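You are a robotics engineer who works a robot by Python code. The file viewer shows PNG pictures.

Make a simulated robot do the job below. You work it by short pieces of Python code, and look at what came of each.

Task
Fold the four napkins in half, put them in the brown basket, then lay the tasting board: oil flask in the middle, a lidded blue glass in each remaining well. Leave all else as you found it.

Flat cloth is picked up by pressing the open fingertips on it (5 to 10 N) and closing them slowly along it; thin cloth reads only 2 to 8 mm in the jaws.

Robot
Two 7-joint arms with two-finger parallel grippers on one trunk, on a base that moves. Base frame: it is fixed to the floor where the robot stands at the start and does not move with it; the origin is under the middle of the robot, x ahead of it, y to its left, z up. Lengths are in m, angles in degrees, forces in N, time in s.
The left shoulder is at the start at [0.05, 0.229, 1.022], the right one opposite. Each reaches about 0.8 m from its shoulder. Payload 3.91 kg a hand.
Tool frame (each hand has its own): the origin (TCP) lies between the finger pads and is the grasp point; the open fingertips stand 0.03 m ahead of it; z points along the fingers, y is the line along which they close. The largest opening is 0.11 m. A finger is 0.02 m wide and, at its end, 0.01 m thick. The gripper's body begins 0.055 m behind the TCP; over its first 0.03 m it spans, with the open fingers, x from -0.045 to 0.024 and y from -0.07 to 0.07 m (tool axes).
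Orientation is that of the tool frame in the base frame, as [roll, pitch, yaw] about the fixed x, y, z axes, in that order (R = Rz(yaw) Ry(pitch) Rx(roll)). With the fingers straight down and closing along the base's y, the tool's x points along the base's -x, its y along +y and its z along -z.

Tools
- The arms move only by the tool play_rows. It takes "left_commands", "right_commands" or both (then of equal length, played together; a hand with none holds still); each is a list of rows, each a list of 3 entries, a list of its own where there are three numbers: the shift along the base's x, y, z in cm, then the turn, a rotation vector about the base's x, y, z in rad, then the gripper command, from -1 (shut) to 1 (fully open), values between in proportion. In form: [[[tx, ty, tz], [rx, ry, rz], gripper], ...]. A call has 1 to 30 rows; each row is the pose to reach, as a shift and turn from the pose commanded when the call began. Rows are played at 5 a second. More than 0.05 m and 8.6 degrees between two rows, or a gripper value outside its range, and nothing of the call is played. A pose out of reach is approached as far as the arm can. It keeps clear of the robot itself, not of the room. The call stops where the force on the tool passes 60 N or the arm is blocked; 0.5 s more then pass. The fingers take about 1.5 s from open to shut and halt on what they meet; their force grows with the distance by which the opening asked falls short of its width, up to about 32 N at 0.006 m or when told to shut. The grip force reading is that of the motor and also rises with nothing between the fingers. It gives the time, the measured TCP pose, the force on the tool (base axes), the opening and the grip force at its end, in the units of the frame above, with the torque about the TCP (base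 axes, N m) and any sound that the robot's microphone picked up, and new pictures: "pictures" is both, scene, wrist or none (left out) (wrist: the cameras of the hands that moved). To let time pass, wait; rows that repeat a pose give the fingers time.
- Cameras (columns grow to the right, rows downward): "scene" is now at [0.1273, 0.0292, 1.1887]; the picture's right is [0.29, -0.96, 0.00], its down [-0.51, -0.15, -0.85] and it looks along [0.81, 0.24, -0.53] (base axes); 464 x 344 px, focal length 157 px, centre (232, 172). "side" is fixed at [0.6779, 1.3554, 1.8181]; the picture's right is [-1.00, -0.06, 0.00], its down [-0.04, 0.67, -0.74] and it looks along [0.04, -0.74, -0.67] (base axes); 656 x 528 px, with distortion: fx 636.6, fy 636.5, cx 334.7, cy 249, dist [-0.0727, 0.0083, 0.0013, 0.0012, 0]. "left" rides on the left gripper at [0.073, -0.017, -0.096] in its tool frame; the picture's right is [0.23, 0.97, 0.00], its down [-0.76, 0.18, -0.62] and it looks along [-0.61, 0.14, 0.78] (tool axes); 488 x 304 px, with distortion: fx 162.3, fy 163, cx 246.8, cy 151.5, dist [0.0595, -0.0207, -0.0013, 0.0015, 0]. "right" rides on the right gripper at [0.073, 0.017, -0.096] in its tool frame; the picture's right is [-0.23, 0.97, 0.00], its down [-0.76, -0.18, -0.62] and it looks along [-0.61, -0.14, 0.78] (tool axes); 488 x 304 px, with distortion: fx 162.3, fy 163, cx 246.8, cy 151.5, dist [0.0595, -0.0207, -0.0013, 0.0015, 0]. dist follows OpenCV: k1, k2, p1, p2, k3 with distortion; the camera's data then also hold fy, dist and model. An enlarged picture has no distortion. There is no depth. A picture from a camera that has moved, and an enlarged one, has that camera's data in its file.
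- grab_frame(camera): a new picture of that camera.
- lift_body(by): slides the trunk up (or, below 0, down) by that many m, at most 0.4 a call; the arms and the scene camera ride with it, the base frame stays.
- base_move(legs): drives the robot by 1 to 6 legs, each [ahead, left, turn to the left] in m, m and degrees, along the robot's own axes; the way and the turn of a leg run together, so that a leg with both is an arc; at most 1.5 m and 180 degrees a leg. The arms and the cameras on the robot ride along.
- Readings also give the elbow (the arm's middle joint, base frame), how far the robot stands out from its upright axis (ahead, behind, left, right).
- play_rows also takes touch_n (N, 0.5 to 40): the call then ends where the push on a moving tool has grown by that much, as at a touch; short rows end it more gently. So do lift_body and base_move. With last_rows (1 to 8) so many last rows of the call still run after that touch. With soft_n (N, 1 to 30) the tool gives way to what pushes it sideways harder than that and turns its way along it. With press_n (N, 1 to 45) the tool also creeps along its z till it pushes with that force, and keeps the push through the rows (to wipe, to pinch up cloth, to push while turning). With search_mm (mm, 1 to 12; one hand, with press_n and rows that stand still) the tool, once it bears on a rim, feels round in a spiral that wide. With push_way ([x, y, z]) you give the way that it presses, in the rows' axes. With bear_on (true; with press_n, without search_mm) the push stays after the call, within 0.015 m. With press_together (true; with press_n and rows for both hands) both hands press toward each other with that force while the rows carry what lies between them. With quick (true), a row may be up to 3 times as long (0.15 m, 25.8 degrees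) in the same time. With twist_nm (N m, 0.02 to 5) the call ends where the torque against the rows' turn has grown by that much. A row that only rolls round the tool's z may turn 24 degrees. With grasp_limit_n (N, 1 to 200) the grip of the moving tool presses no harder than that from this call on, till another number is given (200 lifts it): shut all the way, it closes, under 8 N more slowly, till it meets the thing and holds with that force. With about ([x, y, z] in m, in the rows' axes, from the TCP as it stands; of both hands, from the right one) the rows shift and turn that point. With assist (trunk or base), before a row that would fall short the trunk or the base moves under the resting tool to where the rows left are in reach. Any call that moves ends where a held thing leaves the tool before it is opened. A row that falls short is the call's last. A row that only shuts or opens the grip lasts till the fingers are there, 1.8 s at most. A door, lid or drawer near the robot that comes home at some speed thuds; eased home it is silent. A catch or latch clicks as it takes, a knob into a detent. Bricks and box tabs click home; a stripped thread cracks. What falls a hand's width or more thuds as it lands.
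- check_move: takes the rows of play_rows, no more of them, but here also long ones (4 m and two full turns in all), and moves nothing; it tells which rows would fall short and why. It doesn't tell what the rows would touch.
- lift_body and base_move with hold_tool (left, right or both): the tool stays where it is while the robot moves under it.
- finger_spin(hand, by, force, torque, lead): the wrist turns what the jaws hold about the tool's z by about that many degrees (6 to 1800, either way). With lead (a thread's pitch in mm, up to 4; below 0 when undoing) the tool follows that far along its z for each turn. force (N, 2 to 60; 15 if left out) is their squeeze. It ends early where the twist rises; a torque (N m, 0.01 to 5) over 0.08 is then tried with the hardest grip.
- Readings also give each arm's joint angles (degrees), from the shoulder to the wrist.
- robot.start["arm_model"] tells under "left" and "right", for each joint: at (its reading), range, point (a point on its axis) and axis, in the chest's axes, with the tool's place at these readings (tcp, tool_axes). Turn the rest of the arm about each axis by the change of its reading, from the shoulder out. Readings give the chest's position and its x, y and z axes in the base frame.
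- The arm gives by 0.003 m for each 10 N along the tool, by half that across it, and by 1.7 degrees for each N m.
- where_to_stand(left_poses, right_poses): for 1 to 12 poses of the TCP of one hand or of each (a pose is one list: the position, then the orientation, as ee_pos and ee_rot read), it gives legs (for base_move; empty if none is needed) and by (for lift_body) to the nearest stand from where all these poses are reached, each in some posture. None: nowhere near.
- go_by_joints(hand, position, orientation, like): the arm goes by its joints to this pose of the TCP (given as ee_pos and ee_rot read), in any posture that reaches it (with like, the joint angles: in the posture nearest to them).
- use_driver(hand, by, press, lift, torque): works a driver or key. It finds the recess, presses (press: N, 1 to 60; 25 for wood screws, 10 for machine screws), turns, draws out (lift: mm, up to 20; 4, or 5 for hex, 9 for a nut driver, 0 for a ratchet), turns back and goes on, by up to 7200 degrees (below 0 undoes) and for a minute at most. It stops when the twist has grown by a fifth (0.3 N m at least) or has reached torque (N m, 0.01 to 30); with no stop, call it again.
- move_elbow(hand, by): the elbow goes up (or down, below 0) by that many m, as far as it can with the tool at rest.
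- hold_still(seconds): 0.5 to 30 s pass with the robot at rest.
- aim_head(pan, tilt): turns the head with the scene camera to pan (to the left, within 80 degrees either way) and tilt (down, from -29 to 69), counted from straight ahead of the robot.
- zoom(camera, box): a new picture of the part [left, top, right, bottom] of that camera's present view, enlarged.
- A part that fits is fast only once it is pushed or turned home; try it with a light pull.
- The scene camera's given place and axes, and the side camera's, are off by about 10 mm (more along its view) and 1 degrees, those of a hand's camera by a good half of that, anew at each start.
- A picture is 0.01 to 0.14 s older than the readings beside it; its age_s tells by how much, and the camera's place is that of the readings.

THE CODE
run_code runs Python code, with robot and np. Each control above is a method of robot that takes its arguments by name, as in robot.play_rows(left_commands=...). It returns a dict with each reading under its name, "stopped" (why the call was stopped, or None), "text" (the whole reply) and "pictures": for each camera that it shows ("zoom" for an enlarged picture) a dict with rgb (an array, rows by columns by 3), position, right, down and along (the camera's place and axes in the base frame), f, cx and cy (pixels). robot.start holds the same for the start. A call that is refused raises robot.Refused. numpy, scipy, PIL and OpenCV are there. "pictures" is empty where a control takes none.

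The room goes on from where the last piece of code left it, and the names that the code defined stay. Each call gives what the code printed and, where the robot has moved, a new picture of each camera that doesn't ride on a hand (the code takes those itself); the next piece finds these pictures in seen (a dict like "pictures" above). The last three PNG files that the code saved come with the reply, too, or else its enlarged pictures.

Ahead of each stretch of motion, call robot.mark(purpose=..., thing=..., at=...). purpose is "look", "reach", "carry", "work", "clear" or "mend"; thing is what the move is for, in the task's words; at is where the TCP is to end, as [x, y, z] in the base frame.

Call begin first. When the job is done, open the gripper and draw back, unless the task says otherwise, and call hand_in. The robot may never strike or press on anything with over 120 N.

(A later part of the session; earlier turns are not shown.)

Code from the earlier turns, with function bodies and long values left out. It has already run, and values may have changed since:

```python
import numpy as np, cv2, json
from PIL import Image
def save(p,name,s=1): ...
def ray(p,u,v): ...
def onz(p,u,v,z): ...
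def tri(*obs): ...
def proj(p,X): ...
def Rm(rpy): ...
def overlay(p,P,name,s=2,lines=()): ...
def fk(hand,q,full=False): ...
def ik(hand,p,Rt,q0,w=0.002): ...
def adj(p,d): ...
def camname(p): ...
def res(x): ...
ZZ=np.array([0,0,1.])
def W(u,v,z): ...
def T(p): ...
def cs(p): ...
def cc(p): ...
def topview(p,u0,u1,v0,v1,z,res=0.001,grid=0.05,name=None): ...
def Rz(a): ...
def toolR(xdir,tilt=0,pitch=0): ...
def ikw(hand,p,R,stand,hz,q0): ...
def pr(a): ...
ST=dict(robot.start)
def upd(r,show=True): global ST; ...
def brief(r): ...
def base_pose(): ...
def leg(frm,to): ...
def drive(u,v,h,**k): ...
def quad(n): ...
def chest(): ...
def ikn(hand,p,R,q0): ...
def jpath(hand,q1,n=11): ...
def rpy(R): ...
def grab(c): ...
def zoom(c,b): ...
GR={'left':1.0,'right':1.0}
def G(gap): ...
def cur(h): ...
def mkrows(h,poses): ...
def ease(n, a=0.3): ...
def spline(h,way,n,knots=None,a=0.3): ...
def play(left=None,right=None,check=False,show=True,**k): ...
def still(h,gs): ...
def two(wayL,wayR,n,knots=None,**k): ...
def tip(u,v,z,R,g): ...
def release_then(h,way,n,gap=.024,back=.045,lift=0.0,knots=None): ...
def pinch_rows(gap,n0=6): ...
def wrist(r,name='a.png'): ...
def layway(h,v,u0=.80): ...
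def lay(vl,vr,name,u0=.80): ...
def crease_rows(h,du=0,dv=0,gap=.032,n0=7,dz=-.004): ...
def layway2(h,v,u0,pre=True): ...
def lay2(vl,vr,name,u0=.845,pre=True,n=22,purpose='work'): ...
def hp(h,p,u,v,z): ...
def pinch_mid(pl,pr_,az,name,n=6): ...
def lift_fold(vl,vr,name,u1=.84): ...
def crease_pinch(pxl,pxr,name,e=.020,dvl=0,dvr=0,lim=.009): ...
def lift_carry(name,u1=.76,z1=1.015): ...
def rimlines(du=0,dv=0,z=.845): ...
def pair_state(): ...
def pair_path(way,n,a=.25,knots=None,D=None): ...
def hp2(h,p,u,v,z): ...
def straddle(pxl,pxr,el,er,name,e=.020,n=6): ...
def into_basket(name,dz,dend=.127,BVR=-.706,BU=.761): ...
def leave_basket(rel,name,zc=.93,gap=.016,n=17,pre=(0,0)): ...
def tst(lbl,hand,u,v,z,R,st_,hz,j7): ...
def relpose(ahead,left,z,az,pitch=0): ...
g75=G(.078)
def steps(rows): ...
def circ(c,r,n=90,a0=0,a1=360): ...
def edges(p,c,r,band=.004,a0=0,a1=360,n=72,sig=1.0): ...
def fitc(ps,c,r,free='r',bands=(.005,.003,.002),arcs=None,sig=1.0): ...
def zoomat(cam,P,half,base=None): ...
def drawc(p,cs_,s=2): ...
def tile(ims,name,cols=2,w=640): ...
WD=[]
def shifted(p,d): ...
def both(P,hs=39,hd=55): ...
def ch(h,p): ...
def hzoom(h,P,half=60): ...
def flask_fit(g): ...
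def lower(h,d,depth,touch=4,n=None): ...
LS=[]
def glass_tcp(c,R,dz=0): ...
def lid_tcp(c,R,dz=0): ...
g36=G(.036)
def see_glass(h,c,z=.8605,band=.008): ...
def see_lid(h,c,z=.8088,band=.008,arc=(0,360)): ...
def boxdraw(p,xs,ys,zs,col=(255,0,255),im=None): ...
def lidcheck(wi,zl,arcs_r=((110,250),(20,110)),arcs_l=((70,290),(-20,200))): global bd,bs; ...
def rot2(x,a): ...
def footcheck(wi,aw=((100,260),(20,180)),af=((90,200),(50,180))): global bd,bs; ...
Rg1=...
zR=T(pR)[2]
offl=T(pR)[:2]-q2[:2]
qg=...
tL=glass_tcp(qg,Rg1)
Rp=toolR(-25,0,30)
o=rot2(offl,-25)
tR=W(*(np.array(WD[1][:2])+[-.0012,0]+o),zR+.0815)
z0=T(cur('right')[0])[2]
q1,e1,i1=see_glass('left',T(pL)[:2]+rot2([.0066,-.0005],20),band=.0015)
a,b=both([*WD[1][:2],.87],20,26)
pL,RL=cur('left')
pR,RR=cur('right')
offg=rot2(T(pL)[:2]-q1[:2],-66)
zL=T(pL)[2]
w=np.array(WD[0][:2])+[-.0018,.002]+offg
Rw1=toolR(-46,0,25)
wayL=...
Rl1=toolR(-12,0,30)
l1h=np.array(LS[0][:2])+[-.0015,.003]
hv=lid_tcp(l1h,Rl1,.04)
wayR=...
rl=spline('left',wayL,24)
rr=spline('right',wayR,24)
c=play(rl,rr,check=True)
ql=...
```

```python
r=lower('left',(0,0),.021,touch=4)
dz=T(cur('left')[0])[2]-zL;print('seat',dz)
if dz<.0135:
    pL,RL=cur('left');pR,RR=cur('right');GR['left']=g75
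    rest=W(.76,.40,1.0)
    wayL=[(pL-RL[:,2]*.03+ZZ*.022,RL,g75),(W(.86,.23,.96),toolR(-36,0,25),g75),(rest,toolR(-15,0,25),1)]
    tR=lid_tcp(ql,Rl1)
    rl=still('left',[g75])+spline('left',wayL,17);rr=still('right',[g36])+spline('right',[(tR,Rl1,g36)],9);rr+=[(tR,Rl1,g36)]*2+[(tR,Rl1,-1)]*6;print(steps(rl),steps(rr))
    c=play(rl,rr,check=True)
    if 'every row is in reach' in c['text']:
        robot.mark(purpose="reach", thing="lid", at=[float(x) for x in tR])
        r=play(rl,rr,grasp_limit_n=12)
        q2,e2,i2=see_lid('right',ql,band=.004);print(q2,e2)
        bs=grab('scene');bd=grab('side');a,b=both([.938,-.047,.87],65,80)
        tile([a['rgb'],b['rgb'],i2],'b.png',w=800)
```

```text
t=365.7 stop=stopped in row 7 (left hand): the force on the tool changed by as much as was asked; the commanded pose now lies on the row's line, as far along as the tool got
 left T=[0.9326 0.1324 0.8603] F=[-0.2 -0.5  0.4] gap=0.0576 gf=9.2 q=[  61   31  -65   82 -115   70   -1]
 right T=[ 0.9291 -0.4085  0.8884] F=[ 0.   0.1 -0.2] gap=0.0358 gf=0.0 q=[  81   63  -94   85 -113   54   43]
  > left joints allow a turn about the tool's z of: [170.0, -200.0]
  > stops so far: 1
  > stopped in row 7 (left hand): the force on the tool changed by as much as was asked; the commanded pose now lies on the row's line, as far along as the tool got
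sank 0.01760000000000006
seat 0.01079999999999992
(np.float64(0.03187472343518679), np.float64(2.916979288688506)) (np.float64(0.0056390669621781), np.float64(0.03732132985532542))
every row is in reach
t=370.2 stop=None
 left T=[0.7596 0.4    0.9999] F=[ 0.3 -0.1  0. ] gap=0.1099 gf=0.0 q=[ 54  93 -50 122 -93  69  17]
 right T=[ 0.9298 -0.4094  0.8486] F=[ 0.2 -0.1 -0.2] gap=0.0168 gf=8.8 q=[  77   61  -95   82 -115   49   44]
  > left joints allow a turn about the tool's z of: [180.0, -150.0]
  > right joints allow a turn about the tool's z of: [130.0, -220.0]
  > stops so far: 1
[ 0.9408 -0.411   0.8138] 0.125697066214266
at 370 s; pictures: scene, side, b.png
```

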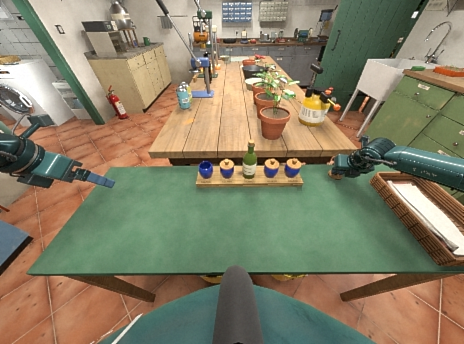

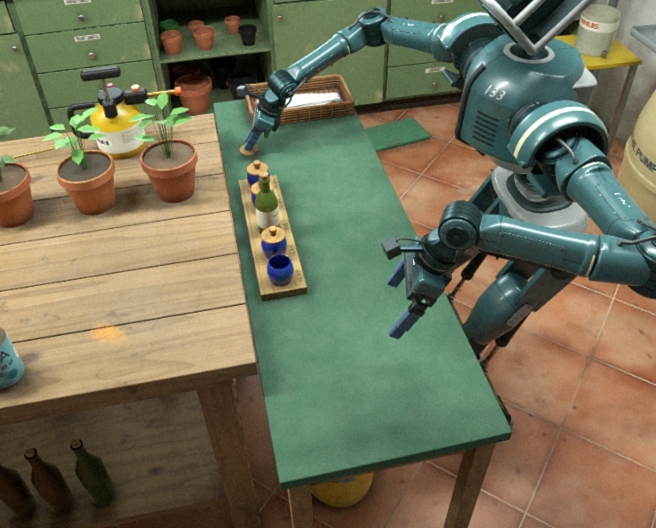

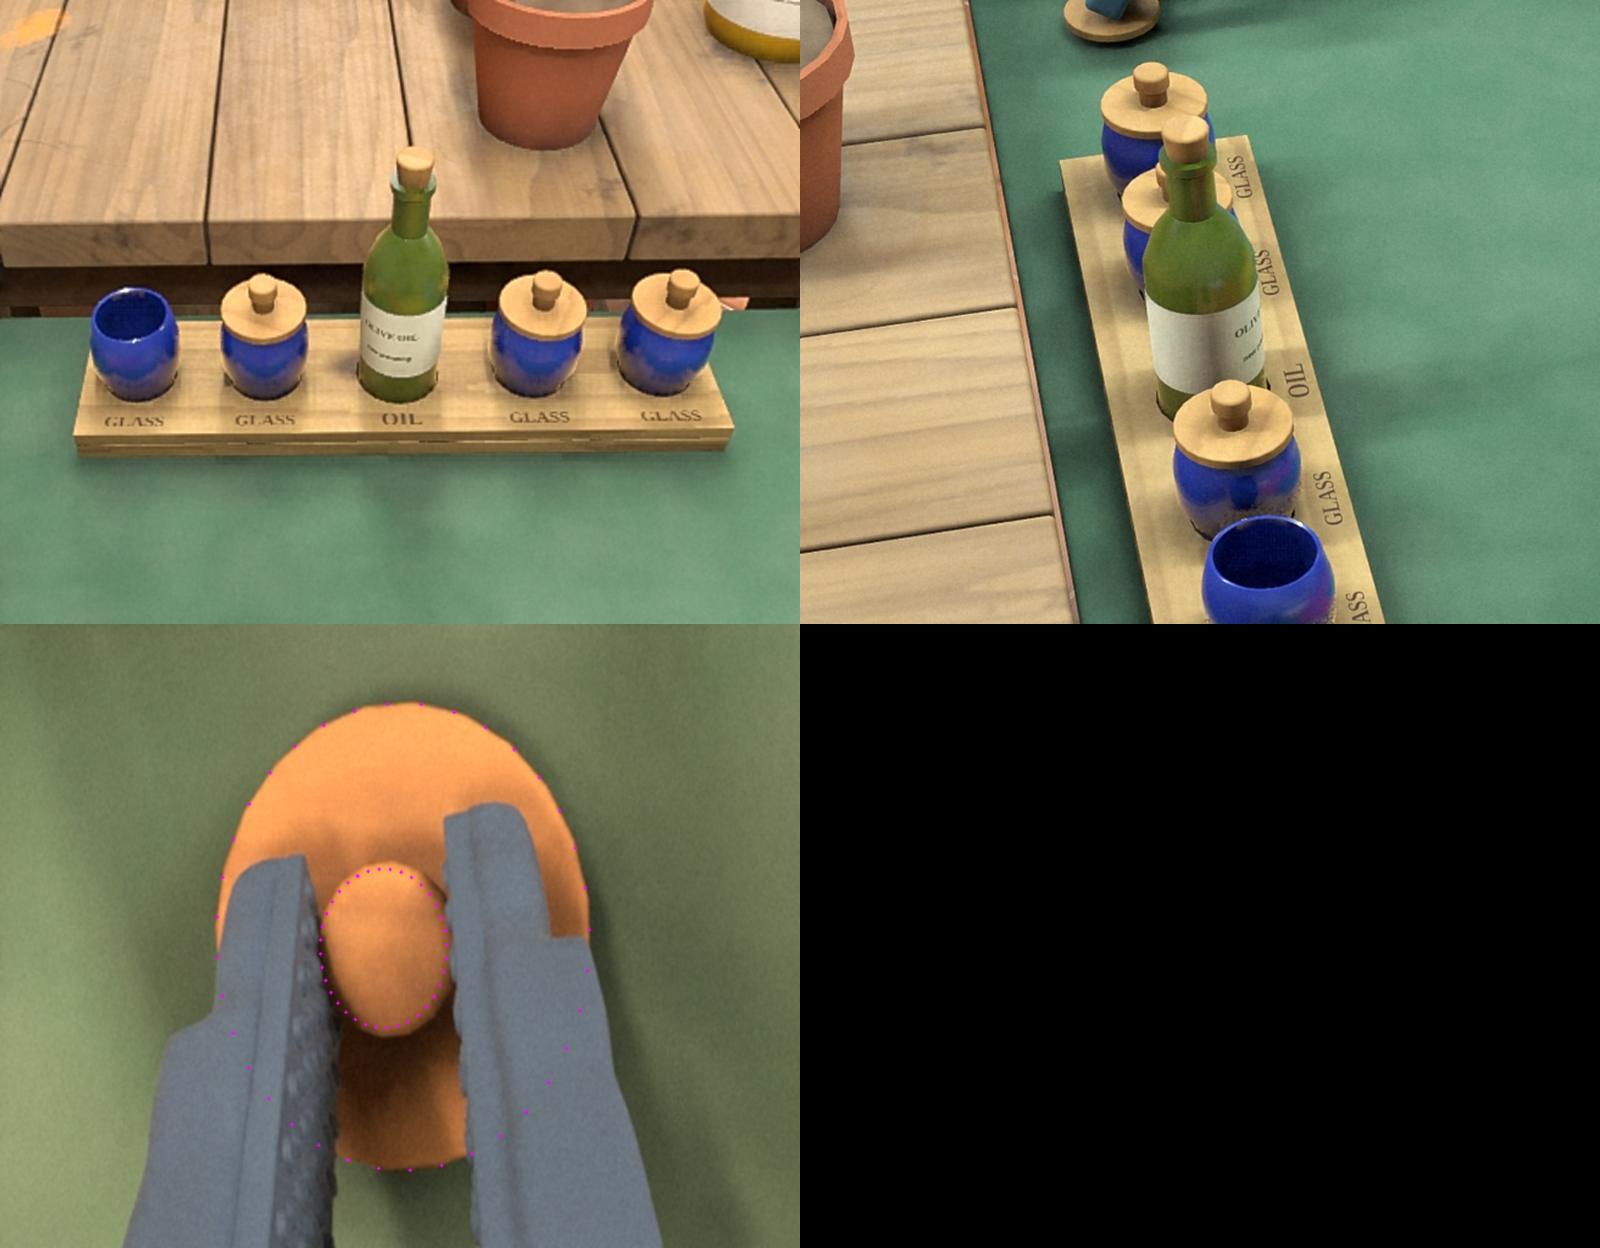

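```python
pR,RR=cur('right');zR=T(pR)[2];Rp=toolR(15,0,30);o=rot2(T(pR)[:2]-q2[:2],27)
tR=W(*(np.array(WD[0][:2])+[-.001,-.001]+o),zR+.081)
wayR=[(pR+ZZ*.03,RR,-1),(W(.87,-.32,.93),toolR(-8,0,30),-1),(W(.832,-.1,.955),toolR(2,0,30),-1),(W(.85,.06,.955),toolR(11,0,30),-1),(tR+W(-.02,-.004,.012),Rp,-1),(tR,Rp,-1)]
rr=spline('right',wayR,25);print(steps(rr))
c=play(right=rr,check=True)
if 'every row is in reach' in c['text'] and .014<ST['right_finger_gap']<.02:
    robot.mark(purpose="carry", thing="lid", at=[float(x) for x in tR])
    r=play(right=rr)
    d=lidcheck(0,.8088+T(cur('right')[0])[2]-zR,arcs_r=((110,250),(20,160)))
```

```text
(np.float64(0.03739338880476839), np.float64(1.8280068744371682))
every row is in reach
t=375.6 stop=None
 left T=[0.7598 0.4    1.    ] F=[-0.  -0.1 -0.3] gap=0.1099 gf=0.1 q=[ 54  93 -49 122 -93  69  17]
 right T=[0.9265 0.1208 0.9296] F=[-0.2 -0.4 -0.3] gap=0.0168 gf=9.6 q=[  84   -3  -91   66 -121   70   59]
  > right joints allow a turn about the tool's z of: [130.0, -230.0]
  > stops so far: 1
rim (array([0.9377, 0.1252, 0.8727]), 0.0225, 0.19496935757380882) (array([0.9381, 0.1264, 0.8727]), 0.0225, 0.10739084973770444) 
lid underside - rim [-0.      0.0001  0.0145] 0.07960464432258188
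at 376 s; pictures: scene, side, a.png
```

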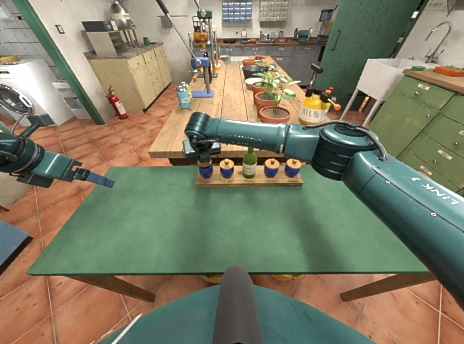

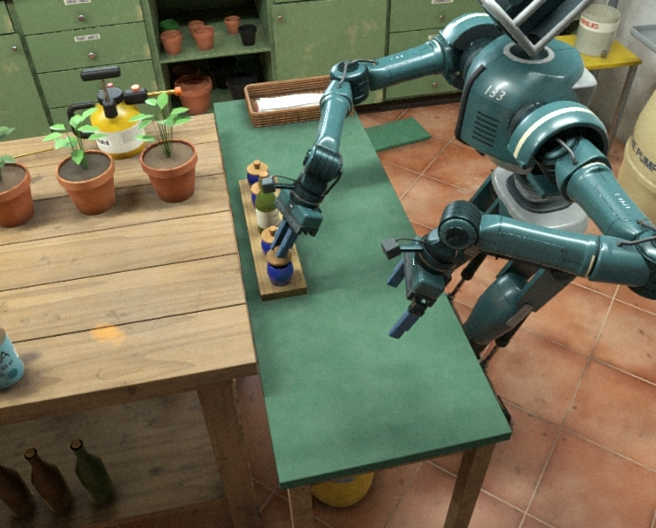

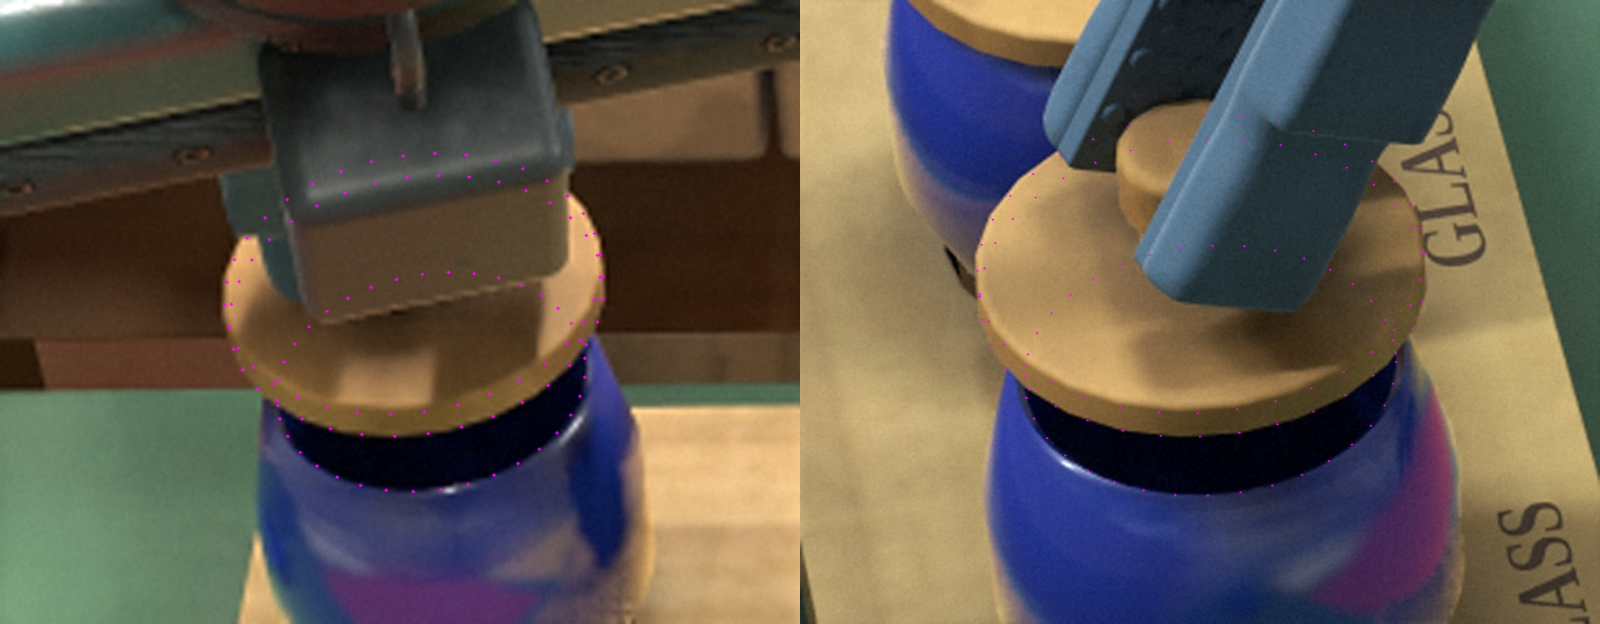

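```python
z0=T(cur('right')[0])[2]
r=lower('right',(0,0),.017,touch=3)
if z0-T(cur('right')[0])[2]>.013:
    pR,RR=cur('right');GR['right']=g36
    rest=W(.76,-.27,1.0)
    wayR=[(pR-RR[:,2]*.025+ZZ*.005,RR,g36),(W(.83,.05,.98),toolR(15,0,29),g36),(W(.775,-.12,1.0),toolR(15,0,27),g75),(rest,toolR(15,0,25),1)]
    rr=still('right',[g36])+spline('right',wayR,19);print(steps(rr))
    c=play(right=rr,check=True)
    if 'every row is in reach' in c['text']:
        robot.mark(purpose="clear", thing="lid", at=[float(x) for x in rest])
        r=play(right=rr)
bs=grab('scene');bd=grab('side')
a,b=both([.938,-.047,.87],65,90)
a2,b2=both([.76,-.62,.82],62,66)
tile([a['rgb'],b['rgb'],a2['rgb'],b2['rgb']],'a.png',w=800)
```

```text
t=377.5 stop=stopped in row 6 (right hand): the force on the tool changed by as much as was asked; the commanded pose now lies on the row's line, as far along as the tool got
 left T=[0.7597 0.4    1.    ] F=[-0.  -0.4 -0.3] gap=0.1099 gf=0.0 q=[ 54  93 -49 122 -93  69  17]
 right T=[0.9262 0.1208 0.9153] F=[-0.2  0.3  0.4] gap=0.0168 gf=10.1 q=[  83   -3  -92   66 -122   69   60]
  > right joints allow a turn about the tool's z of: [130.0, -230.0]
  > stops so far: 1
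  > stopped in row 6 (right hand): the force on the tool changed by as much as was asked; the commanded pose now lies on the row's line, as far along as the tool got
sank 0.01429999999999998
(np.float64(0.035012382646428926), np.float64(0.42218013085227546))
every row is in reach
t=382.1 stop=None
 left T=[0.7598 0.4001 1.    ] F=[ 0.1 -0.3 -0.5] gap=0.1099 gf=0.0 q=[ 54  93 -49 122 -93  69  17]
 right T=[ 0.7596 -0.2697  0.9999] F=[0.1 0.7 0. ] gap=0.1092 gf=0.0 q=[  86   78  -80  131 -102   76   38]
  > right joints allow a turn about the tool's z of: [130.0, -210.0]
  > stops so far: 1
at 382 s; pictures: scene, side, a.png
```

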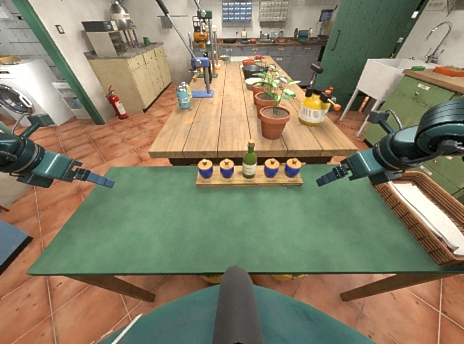

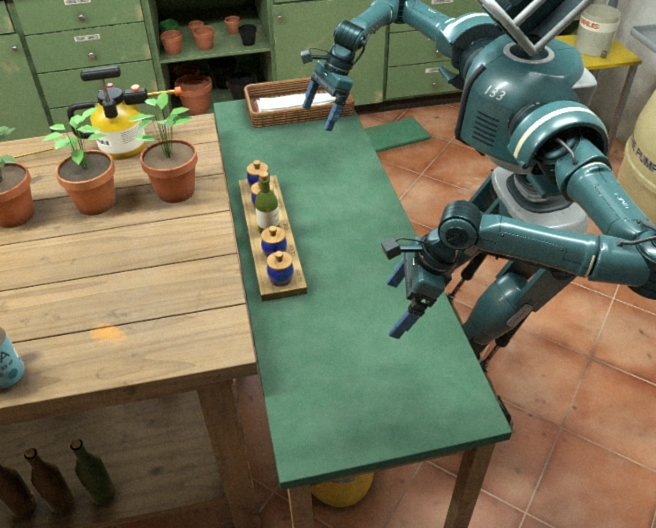

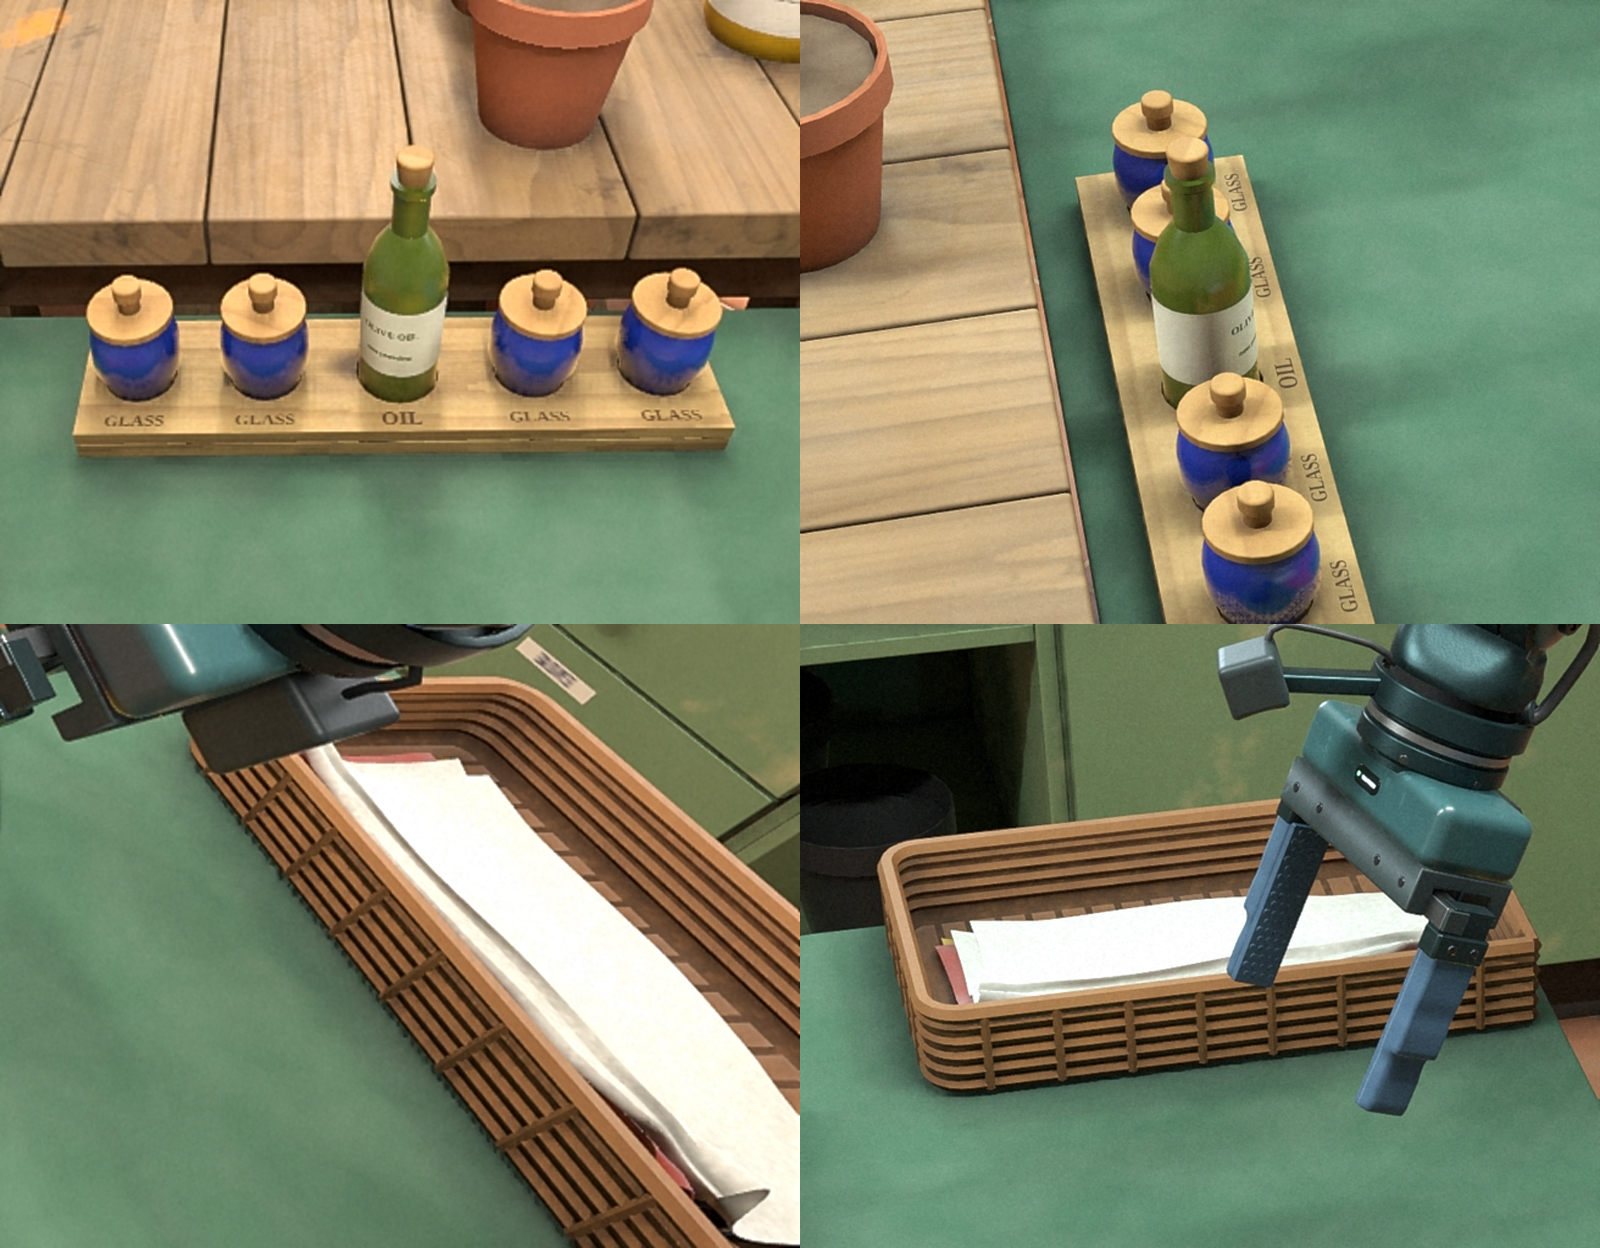

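```python
for wi in (0,1,3,4):
    c=WD[wi][:2];a,b=both([*c,.875],15,22)
    l=fitc([a,b],[*c,.8727],.0268,free='z',bands=(.002,.0015,.001),arcs=[(110,250),(0,70) if wi>2 else (20,160)],sig=1.5);print(wi,l[0]-np.array([*c,.8727]),l[2])
s0=robot.start['pictures']['side']['rgb'];s1=grab('side')['rgb']
Image.fromarray(np.hstack([s0,s1])).save('a.png')
```

```text
0 [-0.0001 -0.     -0.0007] 0.1465596671583469
1 [ 0.0002 -0.0006 -0.0008] 0.11855813871764452
3 [ 0.0003 -0.0015 -0.0013] 0.0772934366931495
4 [ 0.0001 -0.002  -0.0016] 0.06798668993246611
at 382 s; pictures: a.png
```

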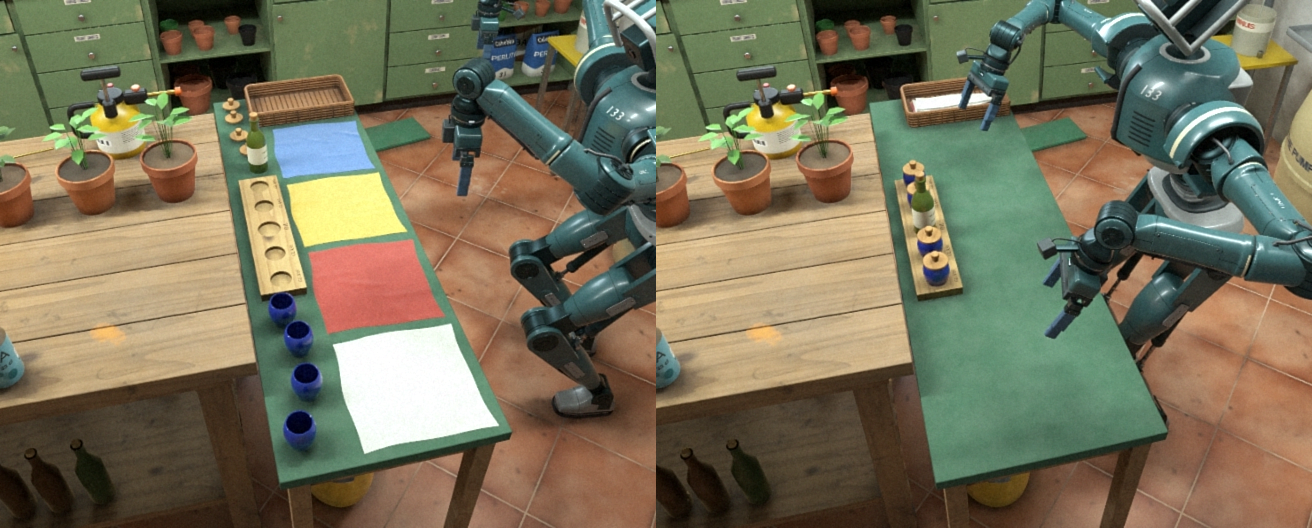

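Request:
hand_in()

```text
Handed in.
```

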